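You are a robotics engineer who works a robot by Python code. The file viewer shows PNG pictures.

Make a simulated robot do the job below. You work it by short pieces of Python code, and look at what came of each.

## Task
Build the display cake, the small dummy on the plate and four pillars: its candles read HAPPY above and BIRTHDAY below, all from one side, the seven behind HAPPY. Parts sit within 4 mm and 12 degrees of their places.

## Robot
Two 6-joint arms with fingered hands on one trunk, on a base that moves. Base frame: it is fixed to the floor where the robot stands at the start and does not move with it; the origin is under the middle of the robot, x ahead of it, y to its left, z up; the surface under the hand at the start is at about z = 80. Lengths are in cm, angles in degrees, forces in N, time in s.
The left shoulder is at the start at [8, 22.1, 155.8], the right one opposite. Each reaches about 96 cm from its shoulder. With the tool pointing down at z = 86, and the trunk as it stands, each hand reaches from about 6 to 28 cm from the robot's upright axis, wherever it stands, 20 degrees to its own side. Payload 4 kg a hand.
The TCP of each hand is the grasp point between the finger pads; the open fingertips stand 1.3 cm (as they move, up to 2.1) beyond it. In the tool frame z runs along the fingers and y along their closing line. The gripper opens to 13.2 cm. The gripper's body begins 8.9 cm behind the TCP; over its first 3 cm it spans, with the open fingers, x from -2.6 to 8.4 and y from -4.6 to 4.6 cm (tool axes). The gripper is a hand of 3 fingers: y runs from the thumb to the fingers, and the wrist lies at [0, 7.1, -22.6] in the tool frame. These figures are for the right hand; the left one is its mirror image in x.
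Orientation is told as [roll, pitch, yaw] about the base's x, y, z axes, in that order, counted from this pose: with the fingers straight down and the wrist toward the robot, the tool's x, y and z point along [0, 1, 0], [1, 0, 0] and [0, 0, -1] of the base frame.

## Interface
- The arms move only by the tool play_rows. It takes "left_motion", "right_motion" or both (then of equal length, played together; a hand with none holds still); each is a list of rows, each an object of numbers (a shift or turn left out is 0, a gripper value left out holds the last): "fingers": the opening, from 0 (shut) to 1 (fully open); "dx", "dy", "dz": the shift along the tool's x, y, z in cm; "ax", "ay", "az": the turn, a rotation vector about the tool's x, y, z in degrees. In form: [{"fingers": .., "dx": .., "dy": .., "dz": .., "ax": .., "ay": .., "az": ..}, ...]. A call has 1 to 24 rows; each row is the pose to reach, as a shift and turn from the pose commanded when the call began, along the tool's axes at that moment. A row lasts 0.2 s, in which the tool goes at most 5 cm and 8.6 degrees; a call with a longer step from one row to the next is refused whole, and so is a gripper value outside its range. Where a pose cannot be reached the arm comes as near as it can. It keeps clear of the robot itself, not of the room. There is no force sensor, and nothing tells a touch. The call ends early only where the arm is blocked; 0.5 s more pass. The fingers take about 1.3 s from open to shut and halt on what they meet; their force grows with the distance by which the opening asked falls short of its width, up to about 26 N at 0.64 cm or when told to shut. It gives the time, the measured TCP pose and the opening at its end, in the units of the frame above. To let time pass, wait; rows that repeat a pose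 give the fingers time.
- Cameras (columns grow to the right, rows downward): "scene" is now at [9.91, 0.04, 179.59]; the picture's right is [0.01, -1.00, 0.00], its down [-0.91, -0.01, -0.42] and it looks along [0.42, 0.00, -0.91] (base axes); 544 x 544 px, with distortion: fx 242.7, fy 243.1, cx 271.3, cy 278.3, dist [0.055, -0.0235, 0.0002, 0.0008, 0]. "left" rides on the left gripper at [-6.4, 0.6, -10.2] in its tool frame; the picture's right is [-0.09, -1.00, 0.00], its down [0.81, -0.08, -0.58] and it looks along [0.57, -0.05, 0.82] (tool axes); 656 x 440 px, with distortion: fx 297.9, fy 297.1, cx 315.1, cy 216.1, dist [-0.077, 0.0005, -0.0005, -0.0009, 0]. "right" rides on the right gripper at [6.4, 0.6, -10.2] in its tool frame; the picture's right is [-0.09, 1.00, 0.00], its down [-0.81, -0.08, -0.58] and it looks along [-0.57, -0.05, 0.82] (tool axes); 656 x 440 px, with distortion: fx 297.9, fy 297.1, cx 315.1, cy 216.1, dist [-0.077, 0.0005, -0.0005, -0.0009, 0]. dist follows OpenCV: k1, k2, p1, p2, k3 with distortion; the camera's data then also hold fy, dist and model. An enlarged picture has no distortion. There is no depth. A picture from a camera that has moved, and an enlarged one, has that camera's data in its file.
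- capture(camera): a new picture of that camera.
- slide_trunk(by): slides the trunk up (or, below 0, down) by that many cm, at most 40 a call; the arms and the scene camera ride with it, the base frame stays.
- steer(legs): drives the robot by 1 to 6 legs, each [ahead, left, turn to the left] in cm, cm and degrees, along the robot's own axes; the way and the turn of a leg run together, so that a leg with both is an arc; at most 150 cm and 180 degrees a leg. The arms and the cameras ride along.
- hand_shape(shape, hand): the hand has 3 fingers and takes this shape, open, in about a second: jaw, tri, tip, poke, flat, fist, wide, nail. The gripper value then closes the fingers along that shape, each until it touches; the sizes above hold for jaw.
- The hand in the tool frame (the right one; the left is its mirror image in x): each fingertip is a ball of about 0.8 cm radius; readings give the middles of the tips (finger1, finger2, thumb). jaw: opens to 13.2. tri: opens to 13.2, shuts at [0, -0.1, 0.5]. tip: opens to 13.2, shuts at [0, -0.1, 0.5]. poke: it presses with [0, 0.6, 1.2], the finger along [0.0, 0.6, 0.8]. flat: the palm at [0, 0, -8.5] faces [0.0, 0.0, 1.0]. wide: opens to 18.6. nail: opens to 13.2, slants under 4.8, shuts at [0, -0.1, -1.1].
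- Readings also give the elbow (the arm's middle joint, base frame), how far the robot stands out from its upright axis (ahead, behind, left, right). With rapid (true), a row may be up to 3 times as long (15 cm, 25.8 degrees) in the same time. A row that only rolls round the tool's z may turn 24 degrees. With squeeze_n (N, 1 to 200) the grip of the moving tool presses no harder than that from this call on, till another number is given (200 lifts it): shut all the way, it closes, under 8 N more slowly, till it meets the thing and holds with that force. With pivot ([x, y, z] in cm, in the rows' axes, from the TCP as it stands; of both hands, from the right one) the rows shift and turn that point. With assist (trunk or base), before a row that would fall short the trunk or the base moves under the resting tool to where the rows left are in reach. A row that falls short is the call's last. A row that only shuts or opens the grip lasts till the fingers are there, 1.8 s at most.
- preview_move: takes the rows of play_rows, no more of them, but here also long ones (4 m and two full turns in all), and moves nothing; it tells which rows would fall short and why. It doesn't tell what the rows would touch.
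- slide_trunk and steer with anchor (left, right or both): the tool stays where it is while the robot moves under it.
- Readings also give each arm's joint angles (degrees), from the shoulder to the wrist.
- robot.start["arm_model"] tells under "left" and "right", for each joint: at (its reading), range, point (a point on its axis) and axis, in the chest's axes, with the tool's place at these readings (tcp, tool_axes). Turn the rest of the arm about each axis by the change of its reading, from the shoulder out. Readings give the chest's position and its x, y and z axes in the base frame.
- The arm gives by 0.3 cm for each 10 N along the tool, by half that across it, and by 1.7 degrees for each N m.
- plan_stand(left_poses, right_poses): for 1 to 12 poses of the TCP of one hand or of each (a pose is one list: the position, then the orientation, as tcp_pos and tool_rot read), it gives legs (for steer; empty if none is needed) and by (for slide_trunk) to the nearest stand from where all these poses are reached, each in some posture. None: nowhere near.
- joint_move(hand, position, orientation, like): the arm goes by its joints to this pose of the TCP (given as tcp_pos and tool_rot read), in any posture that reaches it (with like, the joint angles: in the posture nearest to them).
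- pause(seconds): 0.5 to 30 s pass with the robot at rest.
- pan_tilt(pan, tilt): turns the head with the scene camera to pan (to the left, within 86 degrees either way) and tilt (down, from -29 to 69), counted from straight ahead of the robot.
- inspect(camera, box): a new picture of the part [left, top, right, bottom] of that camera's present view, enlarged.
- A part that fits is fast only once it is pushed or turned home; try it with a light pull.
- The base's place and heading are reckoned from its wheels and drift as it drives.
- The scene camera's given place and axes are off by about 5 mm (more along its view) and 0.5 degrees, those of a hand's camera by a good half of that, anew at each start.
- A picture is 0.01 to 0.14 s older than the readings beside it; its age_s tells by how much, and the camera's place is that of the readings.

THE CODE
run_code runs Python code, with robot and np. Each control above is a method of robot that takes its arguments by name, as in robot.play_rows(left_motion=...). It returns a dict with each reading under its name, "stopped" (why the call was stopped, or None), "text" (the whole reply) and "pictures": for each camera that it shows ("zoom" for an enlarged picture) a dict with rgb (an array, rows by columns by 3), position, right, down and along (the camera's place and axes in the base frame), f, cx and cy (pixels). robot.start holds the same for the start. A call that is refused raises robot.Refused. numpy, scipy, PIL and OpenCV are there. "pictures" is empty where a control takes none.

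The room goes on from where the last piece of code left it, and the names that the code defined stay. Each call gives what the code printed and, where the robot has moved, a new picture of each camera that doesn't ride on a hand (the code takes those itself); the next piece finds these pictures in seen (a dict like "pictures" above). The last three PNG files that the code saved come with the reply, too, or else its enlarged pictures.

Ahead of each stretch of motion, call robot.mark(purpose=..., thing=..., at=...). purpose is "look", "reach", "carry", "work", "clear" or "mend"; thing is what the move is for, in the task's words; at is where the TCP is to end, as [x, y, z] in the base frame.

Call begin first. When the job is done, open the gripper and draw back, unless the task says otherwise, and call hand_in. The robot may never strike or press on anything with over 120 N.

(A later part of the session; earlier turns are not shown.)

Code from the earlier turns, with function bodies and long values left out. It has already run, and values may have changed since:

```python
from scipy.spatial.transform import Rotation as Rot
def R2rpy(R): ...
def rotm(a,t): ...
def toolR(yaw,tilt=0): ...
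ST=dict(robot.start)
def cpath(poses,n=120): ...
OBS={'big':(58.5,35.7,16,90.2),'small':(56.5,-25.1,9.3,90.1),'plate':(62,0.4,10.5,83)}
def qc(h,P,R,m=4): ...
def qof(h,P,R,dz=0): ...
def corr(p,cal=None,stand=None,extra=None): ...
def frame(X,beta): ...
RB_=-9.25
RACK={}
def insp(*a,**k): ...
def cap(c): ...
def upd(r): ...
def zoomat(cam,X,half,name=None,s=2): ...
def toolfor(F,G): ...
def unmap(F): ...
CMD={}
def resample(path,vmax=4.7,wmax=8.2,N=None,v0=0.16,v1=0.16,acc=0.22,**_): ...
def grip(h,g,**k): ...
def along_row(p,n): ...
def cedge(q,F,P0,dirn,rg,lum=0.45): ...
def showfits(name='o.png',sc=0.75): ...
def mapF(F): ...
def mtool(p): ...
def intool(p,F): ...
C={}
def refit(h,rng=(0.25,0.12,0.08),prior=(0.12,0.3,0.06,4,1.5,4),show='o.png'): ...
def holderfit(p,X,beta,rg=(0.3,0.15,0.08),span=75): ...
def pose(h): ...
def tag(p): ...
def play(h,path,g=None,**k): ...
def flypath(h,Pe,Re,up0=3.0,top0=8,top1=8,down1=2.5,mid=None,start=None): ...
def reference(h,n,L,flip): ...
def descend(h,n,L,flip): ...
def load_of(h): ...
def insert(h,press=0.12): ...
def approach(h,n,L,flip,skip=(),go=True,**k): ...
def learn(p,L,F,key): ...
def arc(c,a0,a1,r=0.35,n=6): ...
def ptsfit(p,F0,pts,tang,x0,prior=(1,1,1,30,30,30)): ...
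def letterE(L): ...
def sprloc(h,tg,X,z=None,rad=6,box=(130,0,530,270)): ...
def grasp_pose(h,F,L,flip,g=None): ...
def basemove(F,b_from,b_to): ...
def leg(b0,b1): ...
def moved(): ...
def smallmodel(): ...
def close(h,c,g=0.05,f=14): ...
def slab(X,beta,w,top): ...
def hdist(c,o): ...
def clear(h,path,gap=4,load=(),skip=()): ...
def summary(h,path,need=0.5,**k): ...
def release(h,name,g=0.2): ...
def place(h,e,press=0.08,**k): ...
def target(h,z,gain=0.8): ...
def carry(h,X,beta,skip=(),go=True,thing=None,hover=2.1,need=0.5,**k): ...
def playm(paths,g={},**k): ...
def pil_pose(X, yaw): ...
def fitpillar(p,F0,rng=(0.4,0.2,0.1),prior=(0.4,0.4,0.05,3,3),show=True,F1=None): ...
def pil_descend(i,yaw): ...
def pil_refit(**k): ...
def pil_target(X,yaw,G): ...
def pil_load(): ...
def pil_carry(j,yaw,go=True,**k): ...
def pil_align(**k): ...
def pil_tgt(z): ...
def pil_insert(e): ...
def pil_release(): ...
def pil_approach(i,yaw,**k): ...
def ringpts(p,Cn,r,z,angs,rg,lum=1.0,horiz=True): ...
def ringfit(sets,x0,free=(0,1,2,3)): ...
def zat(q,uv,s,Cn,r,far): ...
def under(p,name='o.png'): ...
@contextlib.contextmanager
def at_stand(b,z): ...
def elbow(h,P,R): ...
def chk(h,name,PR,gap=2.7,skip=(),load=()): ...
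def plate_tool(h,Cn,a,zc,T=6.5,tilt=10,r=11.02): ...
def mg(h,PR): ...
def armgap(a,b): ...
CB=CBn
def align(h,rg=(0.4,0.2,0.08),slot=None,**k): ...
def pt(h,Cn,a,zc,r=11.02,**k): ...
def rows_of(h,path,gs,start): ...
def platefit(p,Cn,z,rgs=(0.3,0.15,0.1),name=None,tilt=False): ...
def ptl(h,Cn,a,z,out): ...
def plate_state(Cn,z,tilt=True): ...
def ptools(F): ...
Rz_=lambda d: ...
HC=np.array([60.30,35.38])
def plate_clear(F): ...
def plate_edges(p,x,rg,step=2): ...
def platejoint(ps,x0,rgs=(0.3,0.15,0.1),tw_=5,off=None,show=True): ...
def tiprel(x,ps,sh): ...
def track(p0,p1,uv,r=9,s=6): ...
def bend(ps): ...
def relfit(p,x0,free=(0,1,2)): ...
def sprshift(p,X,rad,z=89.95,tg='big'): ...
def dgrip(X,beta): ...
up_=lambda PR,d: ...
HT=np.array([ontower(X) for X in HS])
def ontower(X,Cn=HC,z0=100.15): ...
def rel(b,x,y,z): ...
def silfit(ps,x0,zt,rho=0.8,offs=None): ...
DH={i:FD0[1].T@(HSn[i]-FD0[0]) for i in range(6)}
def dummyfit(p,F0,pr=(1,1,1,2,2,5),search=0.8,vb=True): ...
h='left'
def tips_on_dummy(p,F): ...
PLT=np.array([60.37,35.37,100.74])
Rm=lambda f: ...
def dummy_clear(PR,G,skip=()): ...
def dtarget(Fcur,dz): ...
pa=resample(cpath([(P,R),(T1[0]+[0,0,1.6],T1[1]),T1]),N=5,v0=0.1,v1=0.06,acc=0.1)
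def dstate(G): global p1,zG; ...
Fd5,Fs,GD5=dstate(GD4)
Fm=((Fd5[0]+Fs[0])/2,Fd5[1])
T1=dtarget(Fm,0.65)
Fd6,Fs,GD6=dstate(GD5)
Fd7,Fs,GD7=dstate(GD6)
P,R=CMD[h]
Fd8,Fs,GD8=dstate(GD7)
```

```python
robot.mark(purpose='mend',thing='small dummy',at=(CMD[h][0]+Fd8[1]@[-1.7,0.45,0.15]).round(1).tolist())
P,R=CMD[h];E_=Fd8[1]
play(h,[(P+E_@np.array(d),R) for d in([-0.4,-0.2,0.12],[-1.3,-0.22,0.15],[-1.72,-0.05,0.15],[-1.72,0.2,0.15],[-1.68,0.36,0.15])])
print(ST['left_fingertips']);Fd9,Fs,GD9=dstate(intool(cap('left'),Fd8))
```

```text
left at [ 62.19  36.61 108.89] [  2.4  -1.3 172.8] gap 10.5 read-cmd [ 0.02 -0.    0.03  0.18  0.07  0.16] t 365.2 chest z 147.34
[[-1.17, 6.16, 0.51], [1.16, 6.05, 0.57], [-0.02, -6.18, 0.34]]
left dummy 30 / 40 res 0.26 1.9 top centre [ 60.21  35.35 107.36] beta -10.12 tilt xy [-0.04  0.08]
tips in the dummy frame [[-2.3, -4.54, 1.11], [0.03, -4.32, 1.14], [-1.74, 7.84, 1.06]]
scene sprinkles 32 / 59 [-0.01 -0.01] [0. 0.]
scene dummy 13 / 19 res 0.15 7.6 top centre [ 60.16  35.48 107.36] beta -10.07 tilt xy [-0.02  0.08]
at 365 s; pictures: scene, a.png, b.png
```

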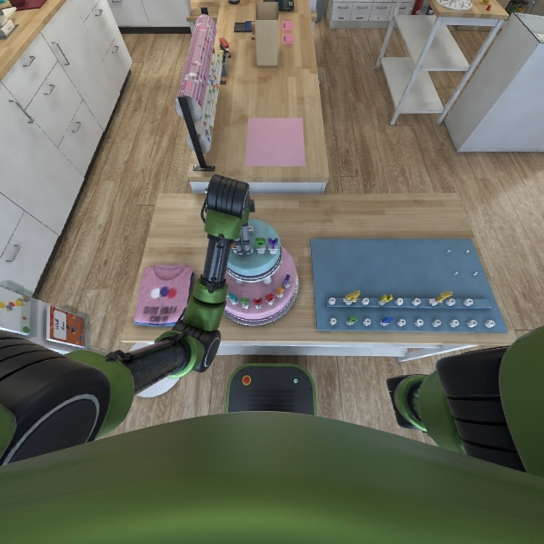

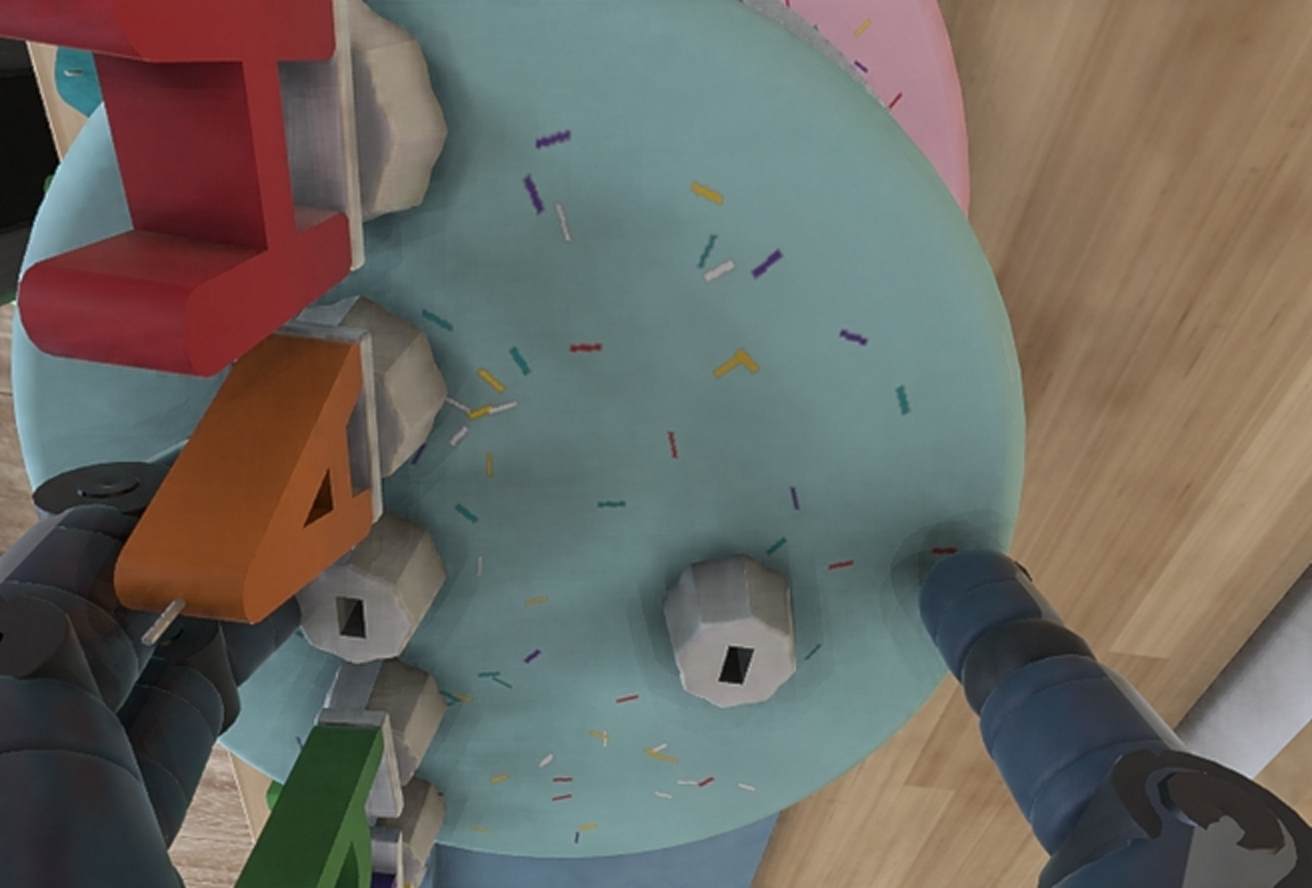

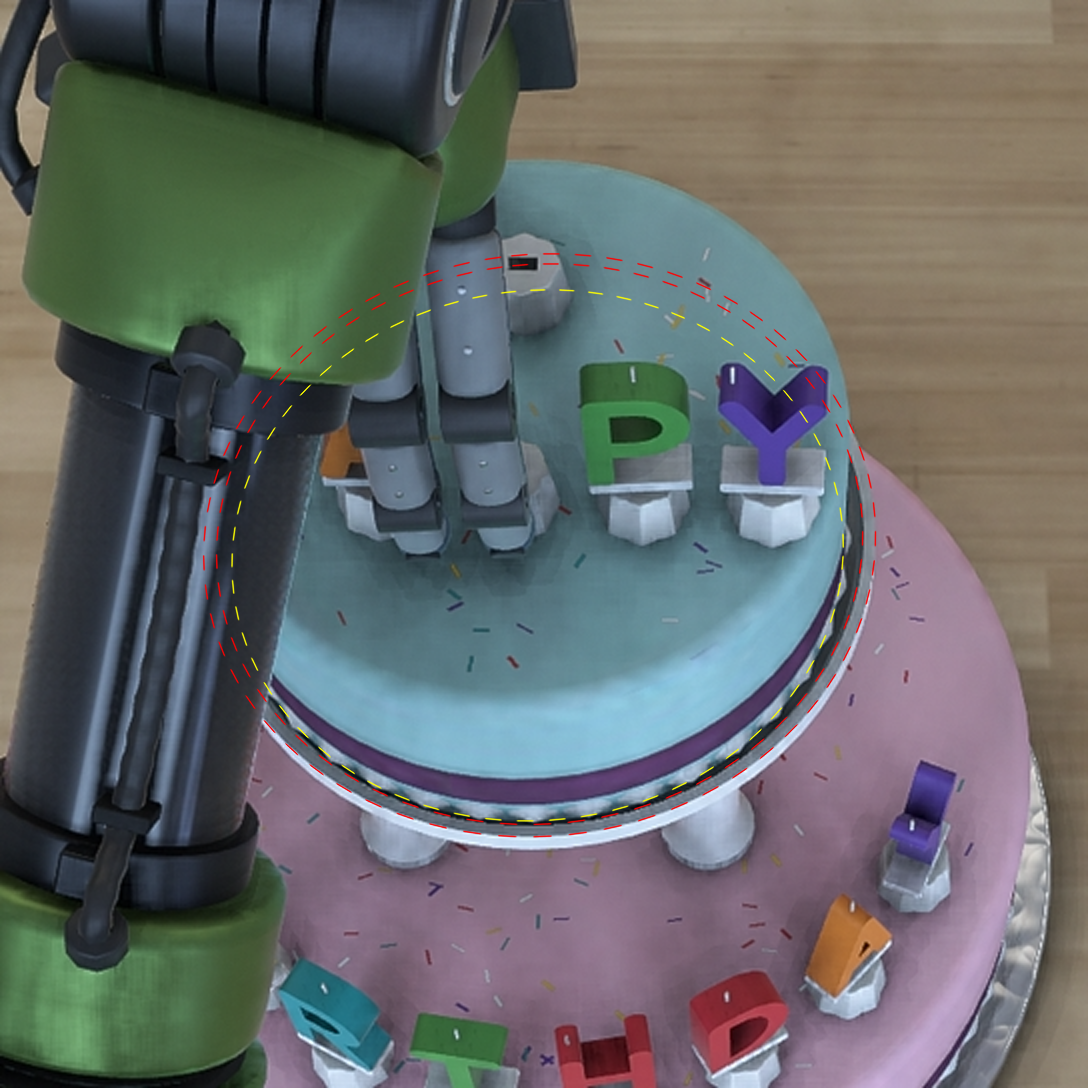

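```python
P,R=CMD[h];play(h,[(P+E_@np.array(d),R) for d in([0.03,0.14,0],[0.07,0.28,0])])
Fd9,Fs,GD9=dstate(intool(cap('left'),Fd9))
```

```text
left at [ 62.42  36.55 108.91] [  2.4  -1.3 172.8] gap 10.55 read-cmd [-0.04  0.11  0.06  0.15  0.08  0.12] t 366.1 chest z 147.46
left dummy 30 / 41 res 0.29 8.0 top centre [ 60.48  35.28 107.34] beta -10.14 tilt xy [0.01 0.28]
tips in the dummy frame [[-2.3, -4.58, 1.13], [0.02, -4.46, 1.2], [-1.75, 7.8, 1.12]]
scene sprinkles 32 / 61 [-0.01  0.  ] [0.01 0.01]
scene dummy 14 / 23 res 0.29 10.0 top centre [ 60.58  35.4  107.36] beta -10.04 tilt xy [-0.01  0.22]
at 366 s; pictures: scene, a.png, b.png
```

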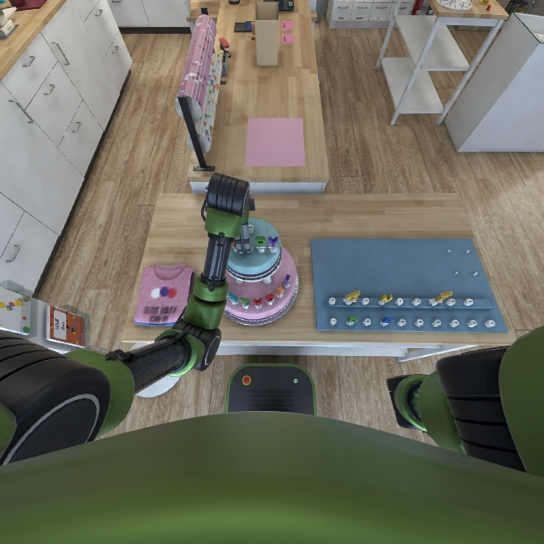

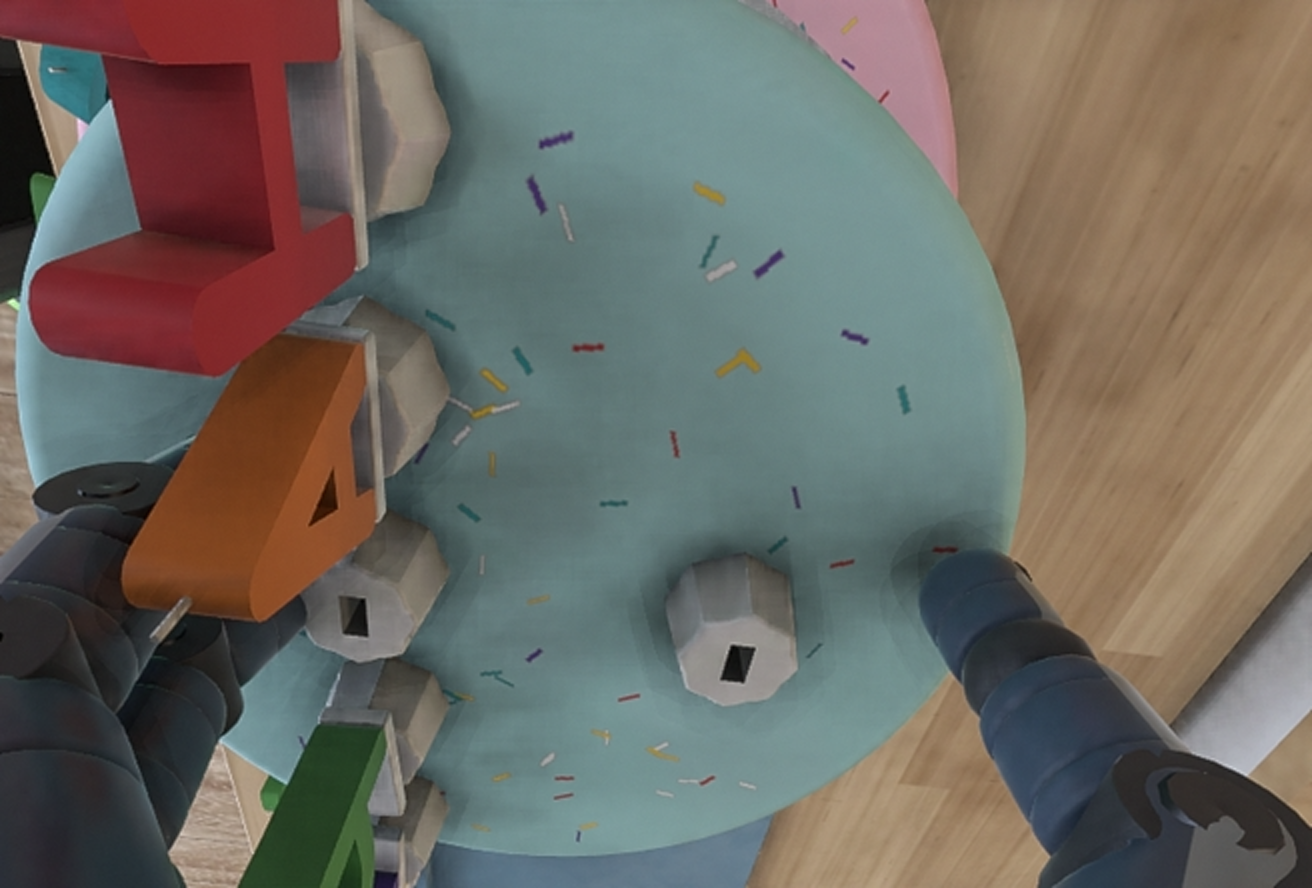

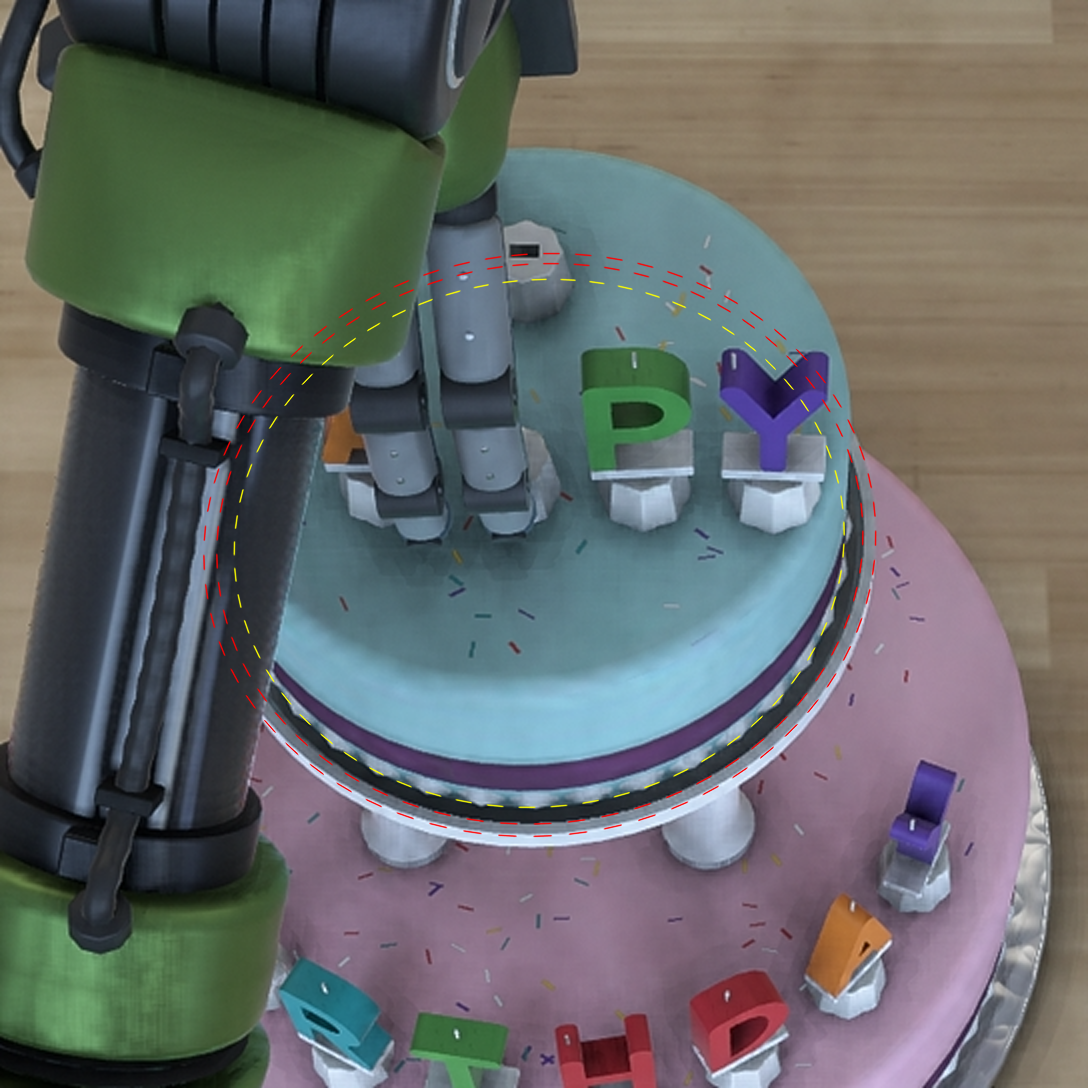

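```python
FTn=frame([60.48,35.38,107.28],-10.1)
def settower(F):
    global HT
    HT=np.array([F[0]+F[1]@DH[i] for i in range(6)]);b=np.degrees(np.arctan2(F[1][1,1],F[1][0,1]))
    OBS['small']=(F[0][0],F[0][1],9.35,F[0][2])
    for i in range(6):
        if i in(2,5) and f'sh{i}' not in DONE: OBS[f'sh{i}']=(HT[i][0],HT[i][1],1.2,HT[i][2])
        else: OBS[f'sh{i}']=slab(HT[i],b,1.38 if i<5 else 2.24,5.3 if i<5 else 8.6)
    return b
DONE=set();BTn=settower(FTn)
P,R=CMD[h];pre=[(P+E_@np.array(d),R) for d in([0,-0.25,0.03],[0.1,-0.6,0.4],[0.3,-0.9,1.6])]
Pg,Rg=unmap(grasp_pose(h,frame(RACK['P1'],RB_),'P',180))
R1=Rz_(8)@R
qm=[qc(h,np.array([52,26,120.]),toolR(175)),qc(h,np.array([42,12,106.]),toolR(172)@rotm([0,1,0],np.radians(5)))]
pth_=cpath([pre[-1],(pre[-1][0]+[0,0,7],Rz_(3)@R)],20)
pth_=pth_+flypath(h,Pg+[0,0,4.2],Rg,up0=0,top0=2,top1=8,down1=2.5,mid=qm,start=pth_[-1])
a=pre+resample(pth_,v0=0.35)
for PR,c_ in zip(a,clear(h,a,gap=10.4,skip=('P1',))): print(PR[0].round(1),R2rpy(PR[1]).round(0),qof(h,*PR).round(0),mg(h,PR),elbow(h,*PR),c_[1])
armgap(a,[CMD['right']]*len(a))
```

```text
[ 62.2  36.5 108.9] [  2.  -1. 173.] [ -19.   14.  117.  -11.  -95. -163.] 9 [20. 18.] (-0.3, 'sh2', 0)
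[ 61.8  36.5 109.3] [  2.  -1. 173.] [ -19.   14.  118.  -11.  -96. -163.] 9 [20. 18.] (0.1, 'sh2', 0)
[ 61.5  36.4 110.5] [  2.  -1. 173.] [ -19.   15.  119.  -11.  -98. -163.] 9 [20. 18.] (0.9, 'sh2', 0)
[ 61.5  36.4 112.6] [  2.  -1. 174.] [ -20.   17.  121.  -12. -101. -163.] 9 [21. 17.] (1.0, 'sh1', 1)
[ 61.5  36.4 115.8] [  2.  -1. 175.] [ -20.   21.  122.  -13. -106. -163.] 8 [23. 16.] (1.4, 'sh1', 1)
[ 60.9  34.6 119. ] [  2.  -0. 175.] [ -23.   25.  123.  -16. -110. -162.] 4 [25. 15.] (3.8, 'sh3', 0)
[ 58.7  30.5 119.3] [  2.   1. 175.] [ -30.   25.  123.  -21. -110. -159.] 4 [24. 12.] (4.8, 'sh4', 0)
[ 56.2  26.6 118.7] [  2.   2. 174.] [ -36.   25.  122.  -25. -109. -156.] 5 [23. 11.] (5.7, 'sh4', 1)
[ 53.6  23.  117.4] [  3.   2. 174.] [ -42.   24.  120.  -28. -108. -151.] 7 [21. 10.] (5.6, 'sh4', 2)
[ 51.   19.6 115.4] [  3.   2. 173.] [ -47.   23.  117.  -30. -106. -146.] 9 [20.  9.] (7.7, 'sh4', 2)
[ 48.5  16.5 112.9] [  3.   1. 173.] [ -52.   22.  113.  -31. -104. -141.] 11 [18.  8.] (10.0, 'sh4', 9)
[ 46.1  13.6 110.1] [  3.   0. 173.] [ -56.   22.  107.  -32. -102. -136.] 13 [17.  7.] (11.1, 'sh4', 9)
[ 43.7  10.7 107.3] [  1.  -1. 172.] [ -60.   23.  100.  -33. -100. -131.] 14 [17.  6.] (13.6, 'sh4', 9)
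[ 41.4   7.7 104.6] [ -2.  -2. 172.] [ -63.   26.   91.  -34.  -99. -127.] 16 [16.  4.] (10.5, 'N4', 2)
[ 39.1   4.9 101.6] [ -6.  -3. 172.] [ -67.   30.   79.  -36.  -97. -123.] 17 [16.  1.] (6.9, 'N4', 2)
[37.6  3.3 97.9] [ -9.  -3. 172.] [ -69.   34.   67.  -37.  -93. -118.] 21 [16. -0.] (3.2, 'N4', 2)
[37.1  3.1 94.6] [-10.  -3. 171.] [ -70.   34.   60.  -37.  -90. -115.] 25 [16. -1.] (0.2, 'N4', 2)
[37.1  3.2 92.3] [-10.  -3. 171.] [ -70.   34.   56.  -37.  -86. -112.] 28 [16. -1.] (-0.1, 'N4', 2)
[37.1  3.2 91.1] [-10.  -3. 171.] [ -70.   35.   53.  -37.  -85. -111.] 30 [16. -1.] (-0.1, 'N4', 2)
between the arms [37, 37, 37, 37, 36, 36, 33, 31, 29, 27, 25, 23, 19, 15, 12, 9, 7, 7, 6]
at 366 s; pictures: none, as the robot has not moved
```

```python
print([c_[1] for c_ in clear(h,a[10:],gap=2.7,skip=('P1',))])
robot.mark(purpose='reach',thing='candle P',at=Pg.round(1).tolist())
play(h,a,[0.8]*6+[0.2]*(len(a)-6))
p1=zoomat('scene',np.r_[HC-[1,0],103],50,'b.png')
c=descend(h,'P1','P',180);showfits()
```

```text
[(10.0, 'sh4', 9), (11.1, 'sh4', 9), (13.6, 'sh4', 9), (10.6, 'N4', 2), (7.6, 'N4', 2), (5.1, 'N4', 2), (3.8, 'N4', 2), (2.5, 'N4', 5), (1.5, 'N4', 5)]
left at [37.11  3.22 91.16] [-10.1  -3.1 171.5] gap 2.52 read-cmd [ 0.08  0.03  0.16  0.17 -0.22  0.15] t 370.5 chest z 147.38
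holder from above [-0.11 -0.2   0.  ] 32 34
left at [36.92  3.   86.82] [-10.1  -3.2 171.5] gap 2.52 read-cmd [ 0.03  0.03 -0.1   0.18 -0.21  0.2 ] t 371.7 chest z 147.38
holder [-0.14 -0.22  0.  ] 35 35
fit P: delta [ 0.    0.01 -0.   -0.25 -0.   -0.14] inliers 106 / 110 tang shift [ 0.   -0.01 -0.  ]
  end [-1.4  0.3] outward -0.1  end [1.1  3.85] outward 0.07
fit P: delta [ 0.    0.   -0.    0.   -0.01 -0.  ] inliers 118 / 122 tang shift [ 0.  0. -0.]
grip point in tool [0.01 0.06 0.39] (aim [0, 0.08, 0.45] )
at 372 s; pictures: scene, b.png, o.png
```

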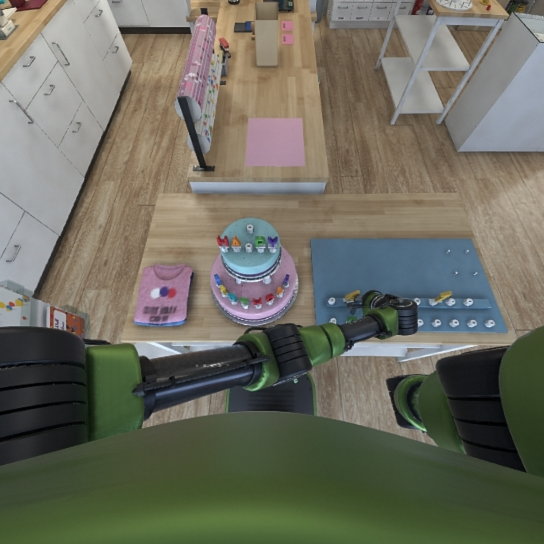

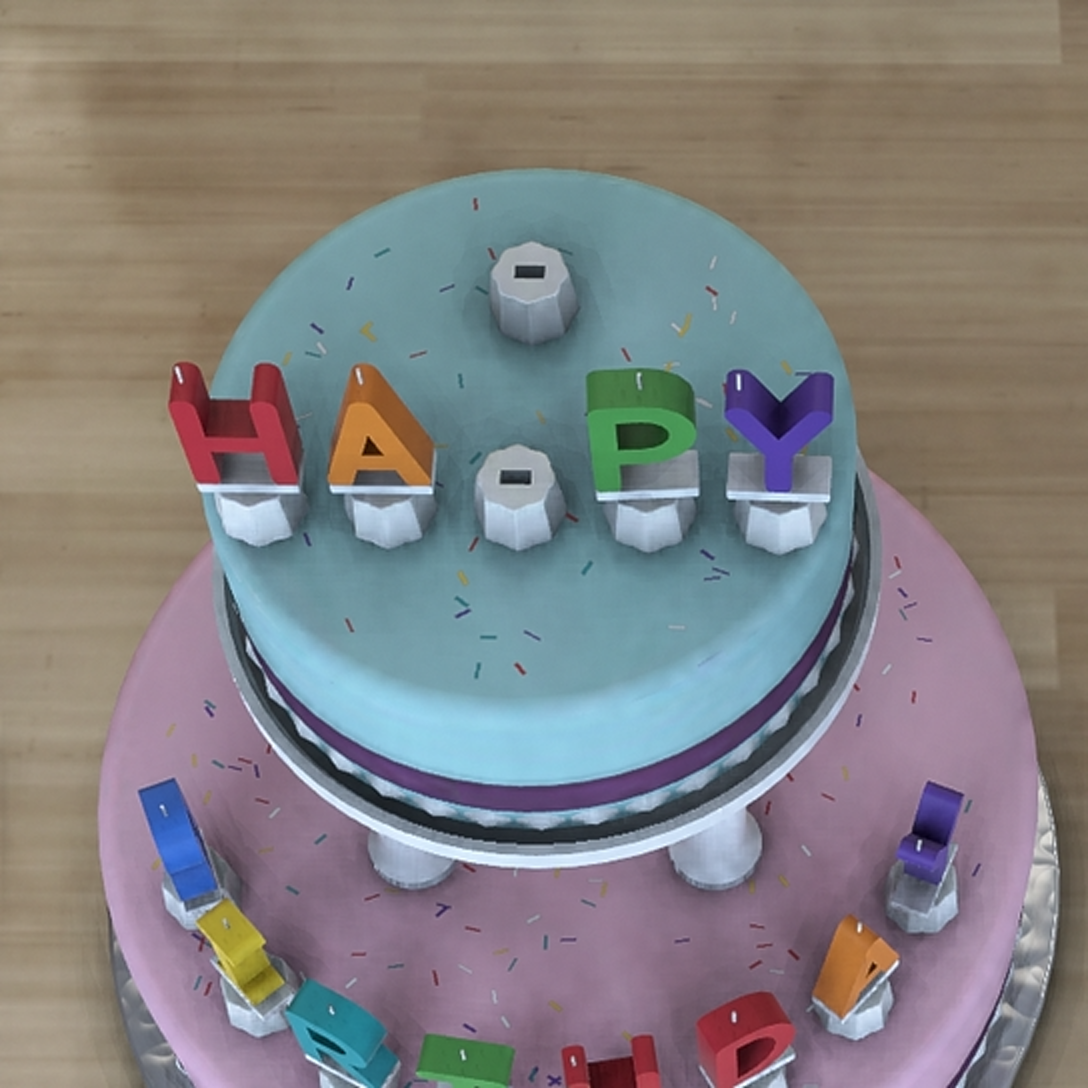

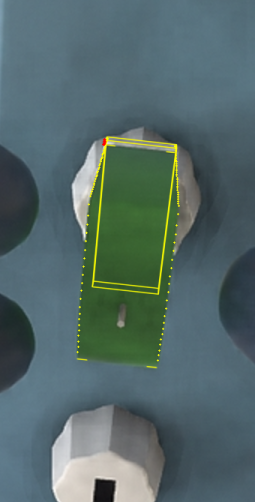

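```python
def towerfit(p,F0,vb=True):
    d=sprshift(p,CB,15);F=dummyfit(p,F0,pr=(1,1,.1,.3,.3,2))
    s=ringpts(p,PLT+d,9.83,100.74,np.arange(85,257,2),0.15);x1,k,m=ringfit(s,[*(PLT+d)[:2],9.83,100.74],(0,1))
    s2=ringpts(p,PLT+d,10.22,99.82,np.arange(135,207,2),0.15);x2,k2,m2=ringfit(s2,[*(PLT+d)[:2],10.22,99.82],(0,1))
    print('plate (inner edge)',x1[:2]-d[:2],k,m,'(lower edge)',x2[:2]-d[:2],k2,m2,'dummy',F[0]-d,'dummy - plate',F[0][:2]-x1[:2])
    return (F[0]-d,F[1])
FTn=towerfit(p1,FTn)
ok=close(h,c,g=0.05,f=12);print(ok);showfits()
```

```text
scene sprinkles 39 / 73 [-0.01 -0.  ] [0.01 0.01]
scene dummy 22 / 27 res 0.15 0.6 top centre [ 60.59  35.39 107.32] beta -10.07 tilt xy [-0.03  0.01]
plate (inner edge) [60.39 35.34] 85 86 (lower edge) [60.4  35.34] 34 34 dummy [ 60.6   35.39 107.32] dummy - plate [0.21 0.05]
left gap 0.98 [[-1.23, 1.14, 0.4], [1.18, 1.2, 0.47], [0.0, -1.2, 0.3]]
fit P: delta [ 0.03  0.    0.02 -0.06  0.82 -0.17] inliers 105 / 121 tang shift [-0.02 -0.    0.02]
True
at 373 s; pictures: scene, o.png
```

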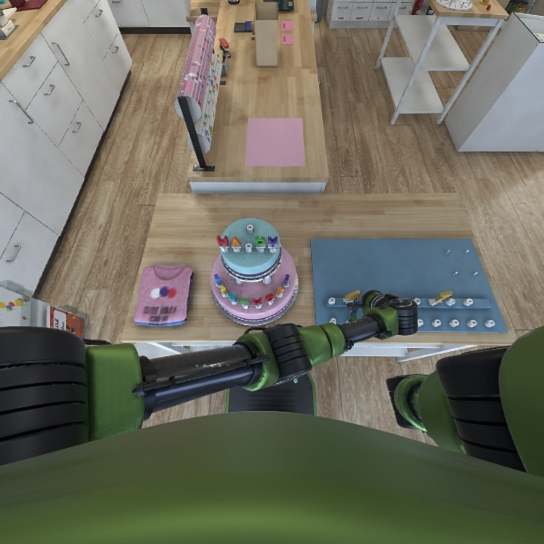

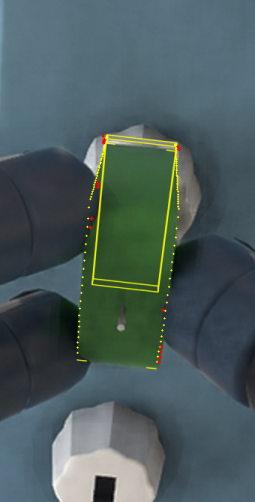

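```python
BTn=settower(FTn);print(HT[2],HT[5],BTn)
robot.mark(purpose='carry',thing='candle P',at=(HT[2]+[0,0,4.2]).round(1).tolist())
r=upd(robot.slide_trunk(by=9));print(r['stopped'],ST['chest position'],ST['t']);moved();OBS.pop('P1',None)
refit(h);showfits()
p1=zoomat('scene',np.r_[HC-[1,0],103],48,'b.png');FTn=towerfit(p1,FTn);BTn=settower(FTn)
qm=[qc(h,np.array([41,13,108.]),toolR(172)@rotm([0,1,0],np.radians(8))),qc(h,np.array([47,30,119.]),toolR(171)@rotm([0,1,0],np.radians(10)))]
pa=carry(h,HT[2],BTn,skip=('sh2',),go=False,up0=0,top0=5,top1=2.5,down1=3.5,mid=qm)
for PR,c_ in zip(pa,clear(h,pa,gap=1,load=load_of(h),skip=('sh2',))): print(PR[0].round(1),R2rpy(PR[1]).round(0),qof(h,*PR).round(0),mg(h,PR),elbow(h,*PR),c_[1])
```

```text
[ 57.87  35.87 109.  ] [ 64.55  34.68 109.  ] -10.071318904488642
None [8.45, 36.9, 156.11] 374.7
fit P: delta [0.02 0.02 0.04 0.87 0.77 0.14] inliers 103 / 117 tang shift [-0.03  0.08  0.04]
scene sprinkles 38 / 78 [-0.02 -0.01] [0.01 0.01]
scene dummy 23 / 33 res 0.13 0.4 top centre [ 60.58  35.39 107.34] beta -10.09 tilt xy [-0.06  0.03]
plate (inner edge) [60.4  35.35] 86 86 (lower edge) [60.4  35.35] 35 35 dummy [ 60.6   35.4  107.34] dummy - plate [0.2  0.05]
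left 15 rows; clearance [5.5, 6.0, 5.7, 6.5, 9.4, 11.6, 10.5, 7.5, 6.1, 4.4, 2.5, 0.4, 0.7, 0.7, 0.4] min (0.4, 'sh1', 1) joint margin 5.0
Traceback (most recent call last):
  File "code190", line 7, in <module>
    pa=carry(h,HT[2],BTn,skip=('sh2',),go=False,up0=0,top0=5,top1=2.5,down1=3.5,mid=qm)
  File "code75", line 4, in carry
    pa=resample(flypath(h,Pe,Re,**k),v0=0.1,v1=0.1);summary(h,pa,need=need,gap=1,load=load_of(h),skip=(c['n'],)+tuple(skip))
                                                    ~~~~~~~^^^^^^^^^^^^^^^^^^^^^^^^^^^^^^^^^^^^^^^^^^^^^^^^^^^^^^^^^^^^^^^^^
  File "code66", line 30, in summary
    assert min(cl)>=need and min(m for i,b,m in c)>=1,'too tight'
           ^^^^^^^^^^^^^^^^^^^^^^^^^^^^^^^^^^^^^^^^^^
AssertionError: too tight
at 375 s; pictures: scene, o.png, b.png
```

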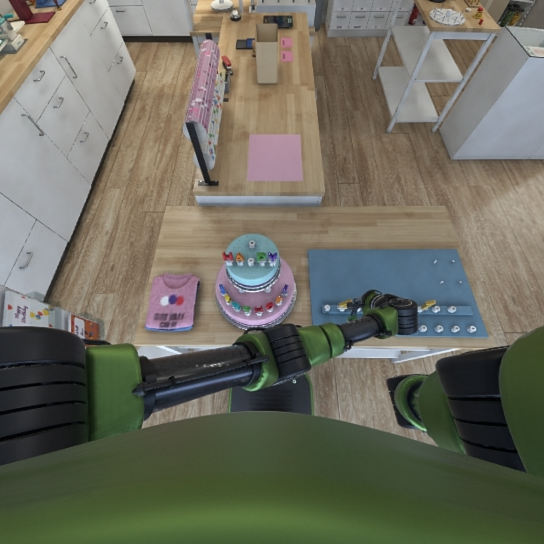

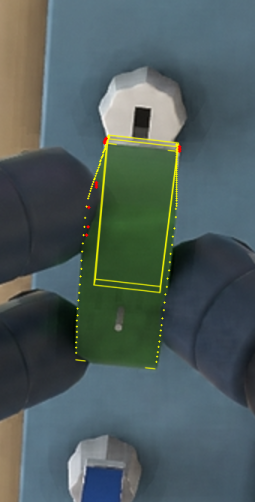

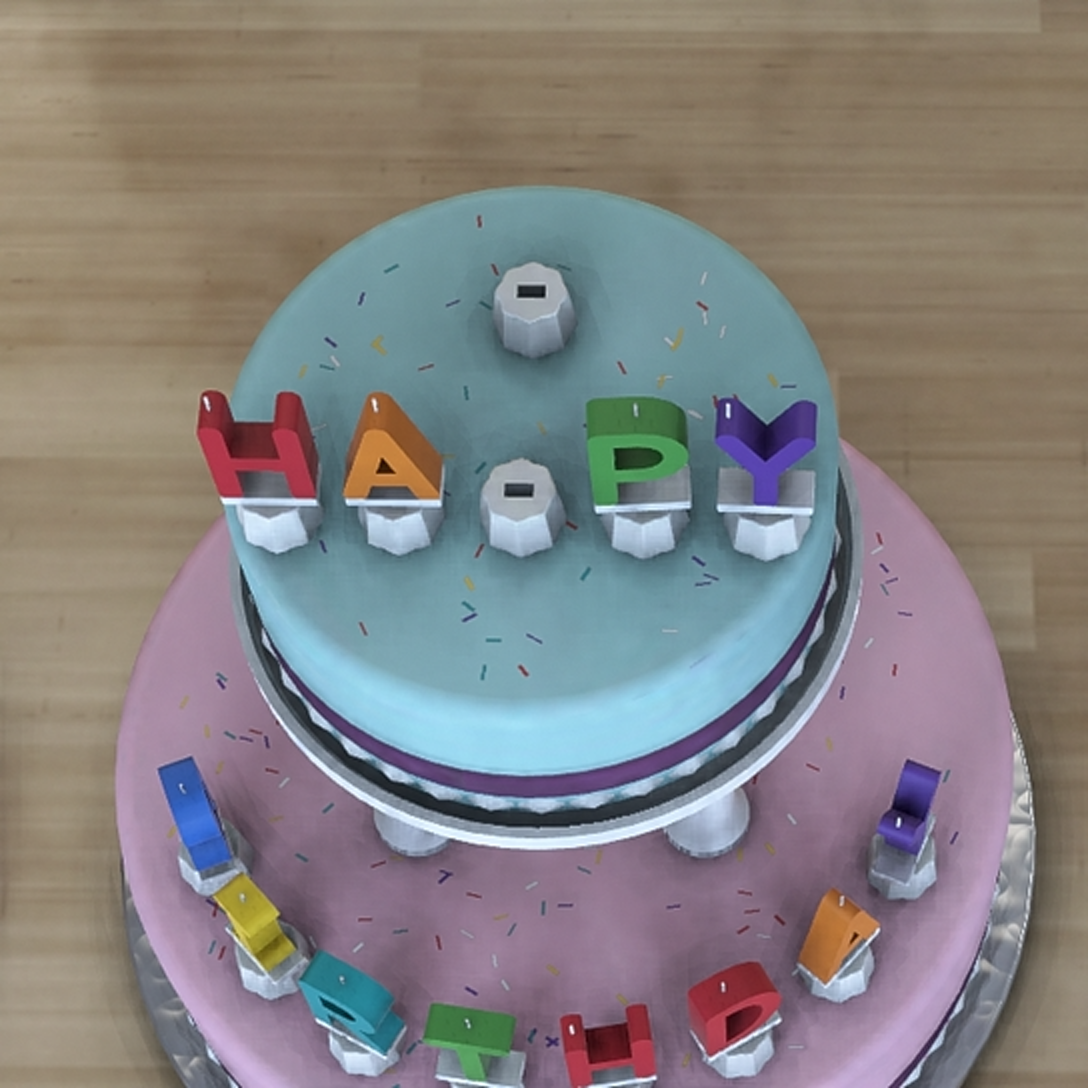

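```python
Pe,Re=unmap(toolfor(frame(HT[2]+[0,0,2.1],BTn),C[h]['G']));fr=frame([0,0,0],BTn)[1]
qm=[qc(h,np.array([41,14,108.]),toolR(172)@rotm([0,1,0],np.radians(8))),qc(h,Pe+fr@[5,-10,4.5],Re),qc(h,Pe+fr@[0,-3,6.5],Re)]
kw=dict(up0=0,top0=5,top1=1.0,down1=4.5,mid=qm)
pa=resample(flypath(h,Pe,Re,**kw),v0=0.1,v1=0.1)
for PR,c_ in zip(pa,clear(h,pa,gap=1,load=load_of(h),skip=('sh2',))): print((fr.T@(PR[0]-Pe)).round(1),R2rpy(PR[1]).round(0),qof(h,*PR).round(0),mg(h,PR),elbow(h,*PR),c_[1])
print(clear(h,[(Pe-[0,0,2.1],Re)],gap=1,skip=('sh2','sh1')))
```

```text
[ 36.3 -14.9 -18.5] [-10.  -3. 171.] [ -69.   36.   46.  -38.  -79. -107.] 25 [16. -2.] (5.5, 'N4', 2)
[ 35.9 -14.5 -16.7] [ -9.  -3. 172.] [ -69.   34.   53.  -37.  -82. -110.] 32 [16. -0.] (6.0, 'N4', 11)
[ 34.4 -13.6 -14.4] [ -6.  -3. 172.] [ -67.   29.   65.  -36.  -85. -114.] 29 [16.  2.] (5.6, 'N4', 11)
[ 31.5 -12.5 -12. ] [ -3.  -3. 172.] [ -64.   23.   78.  -34.  -88. -118.] 27 [15.  5.] (6.3, 'N4', 11)
[ 27.9 -11.5  -9.4] [ -0.  -2. 172.] [ -61.   18.   90.  -33.  -90. -123.] 25 [15.  9.] (9.1, 'N4', 11)
[ 24.2 -10.8  -6.9] [  1.  -1. 172.] [ -58.   14.  100.  -32.  -92. -128.] 23 [14. 11.] (12.5, 'sh4', 9)
[ 20.4 -10.1  -4.4] [  0.  -1. 172.] [ -55.   12.  108.  -31.  -95. -133.] 20 [14. 13.] (11.4, 'sh4', 9)
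[16.5 -9.5 -2. ] [ -1.  -1. 172.] [ -52.   10.  115.  -31.  -98. -140.] 16 [14. 14.] (8.4, 'sh4', 5)
[12.6 -9.   0.3] [ -3.  -1. 171.] [ -48.    9.  120.  -31. -102. -146.] 12 [14. 15.] (6.7, 'sh4', 5)
[ 8.7 -8.4  2.5] [ -6.  -2. 171.] [ -44.   10.  124.  -30. -106. -154.] 8 [15. 15.] (6.2, 'sh4', 2)
[ 4.8 -7.1  4.5] [ -8.  -3. 171.] [ -38.   11.  127.  -29. -109. -161.] 5 [16. 15.] (6.0, 'sh3', 11)
[ 1.6 -4.2  5.8] [ -9.  -4. 171.] [ -32.   14.  126.  -26. -109. -167.] 5 [18. 15.] (3.5, 'sh3', 11)
[ 0.1 -0.7  5.5] [ -9.  -4. 171.] [ -28.   16.  121.  -23. -106. -169.] 3 [20. 15.] (2.0, 'sh3', 11)
[-0.   0.   2.9] [ -9.  -4. 171.] [ -27.   14.  118.  -23. -102. -167.] 4 [19. 16.] (0.7, 'sh3', 12)
[0.  0.  0.9] [ -9.  -4. 171.] [ -27.   12.  117.  -22.  -99. -166.] 5 [18. 17.] (0.7, 'sh3', 12)
[0. 0. 0.] [ -9.  -4. 171.] [ -27.   12.  116.  -22.  -98. -165.] 6 [18. 17.] (0.4, 'sh1', 1)
[(0, (0.5, 'sh3', 0), 8.0)]
at 375 s; pictures: none, as the robot has not moved
```

```python
_align1=align
DBOX={'left':[90,0,560,316],'right':[70,0,540,316]}
def align(h,rg=(0.4,0.2,0.08),slot=None,**k):
    c=C[h]
    if 'dum' not in c: return _align1(h,rg,slot,**k)
    F=refit(h,**k);i=c['dum'];Fd=dummyfit(insp(h,DBOX[h]),FTn,pr=(1,1,.3,.15,.15,2));b=np.degrees(np.arctan2(Fd[1][1,1],Fd[1][0,1]));X=Fd[0]+Fd[1]@DH[i]
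    try: print('holder',*holderfit(c['p'],X-[0,0,.08],b,rg=rg),end=' ')
    except Exception: pass
    u=X-corr(c['p'])['position'];X=X+0.08*u/abs(u[2])*[0.4,0.4,1]
    Ft=frame(X,b);c['Ft']=Ft;c['Fd']=Fd
    e=Ft[1].T@(F[0]+F[1]@[0,0,-1.3]-Ft[0]);print('| tang off',e[:2],'plate over holder',round(F[0][2]-X[2],2),'turn',Rot.from_matrix(Ft[1].T@F[1]).as_rotvec(degrees=True));return e
C[h]['dum']=2
e=carry(h,HT[2],BTn,skip=('sh2',),need=0.3,**kw);showfits()
```

```text
left 16 rows; clearance [5.5, 6.0, 5.6, 6.3, 9.1, 12.5, 11.4, 8.4, 6.7, 6.2, 6.0, 3.5, 2.0, 0.7, 0.7, 0.4] min (0.4, 'sh1', 1) joint margin 3.0
left at [ 58.07  36.06 115.2 ] [ -9.4  -3.8 170.7] gap 0.98 read-cmd [ 0.06  0.01 -0.07  0.09  0.02 -0.07] t 378.4 chest z 156.16
fit P: delta [0.04 0.05 0.03 0.9  1.24 0.02] inliers 107 / 117 tang shift [-0.03  0.1   0.03]
left dummy 25 / 38 res 0.17 1.0 top centre [ 60.46  35.33 107.38] beta -10.06 tilt xy [-0.06  0.01]
holder [-0.01 -0.01  0.  ] 35 35 | tang off [-0.13  0.18] plate over holder 2.09 turn [ 0.01  0.52 -0.19]
at 378 s; pictures: scene, o.png
```

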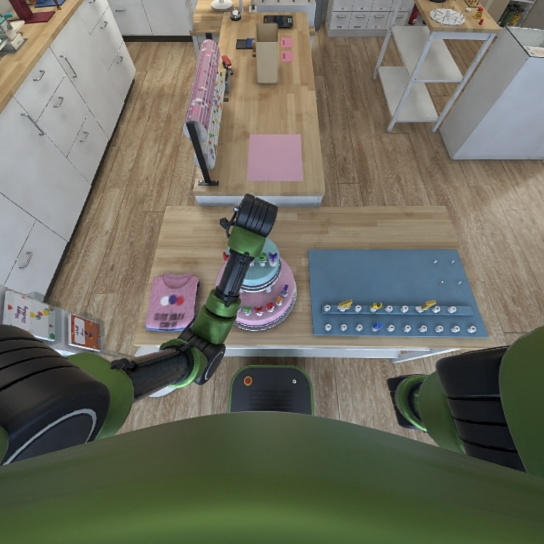

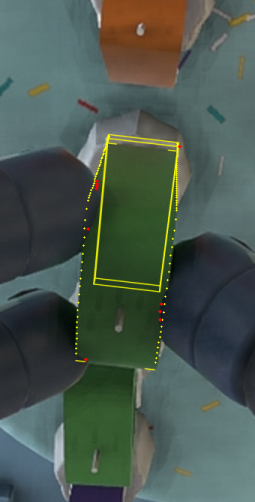

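```python
ok=place(h,e,press=0.06);print(ok);showfits()
p1=zoomat('scene',np.r_[HC-[1,0],103],48,'b.png');FTn2=towerfit(p1,FTn)
```

```text
left at [ 57.96  36.07 114.99] [ -9.   -3.8 170.8] gap 0.98 read-cmd [ 0.15  0.06 -0.04  0.23  0.07 -0.29] t 378.8 chest z 156.07
fit P: delta [ 0.04  0.05  0.05  0.75  1.46 -0.03] inliers 102 / 114 tang shift [-0.05  0.09  0.06]
left dummy 25 / 37 res 0.2 1.3 top centre [ 60.48  35.34 107.33] beta -9.95 tilt xy [-0.1   0.04]
holder [-0.01 -0.01  0.  ] 33 34 | tang off [-0.07  0.04] plate over holder 1.96 turn [-0.18  0.29 -0.28]
left at [ 57.85  36.01 113.84] [ -8.6  -3.5 171.1] gap 1.02 read-cmd [ 0.04 -0.    0.02  0.07 -0.13 -0.06] t 380.2 chest z 156.07
fit P: delta [0.05 0.07 0.11 0.8  0.56 0.92] inliers 100 / 115 tang shift [0.01 0.12 0.11]
left dummy 24 / 34 res 0.17 0.6 top centre [ 60.49  35.25 107.32] beta -10.02 tilt xy [-0.03  0.07]
holder [-0.01 -0.    0.  ] 34 35 | tang off [ 0.01 -0.03] plate over holder 0.87 turn [ 0.16 -0.97  1.15]
shift in hand [0.04 0.03 0.06] 1.3
left at [ 57.84  36.01 113.06] [ -8.6  -3.6 171.1] gap 1.02 read-cmd [ 0.03  0.01  0.16  0.15 -0.11 -0.08] t 381.0 chest z 156.07
fit P: delta [0.04 0.07 0.13 0.61 0.56 0.85] inliers 101 / 116 tang shift [0.   0.1  0.13]
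left dummy 24 / 36 res 0.17 0.8 top centre [ 60.48  35.27 107.3 ] beta -10.02 tilt xy [-0.04  0.04]
holder [-0.01 -0.01  0.  ] 34 35 | tang off [ 0.01 -0.04] plate over holder 0.12 turn [-0.04 -0.92  1.07]
True
scene sprinkles 29 / 48 [-0.03 -0.01] [0.02 0.01]
scene dummy 9 / 11 res 0.25 0.7 top centre [ 60.58  35.4  107.34] beta -10.08 tilt xy [-0.08 -0.02]
plate (inner edge) [60.4  35.36] 63 67 (lower edge) [60.41 35.35] 33 33 dummy [ 60.6   35.4  107.34] dummy - plate [0.2  0.04]
at 381 s; pictures: scene, o.png, b.png
```

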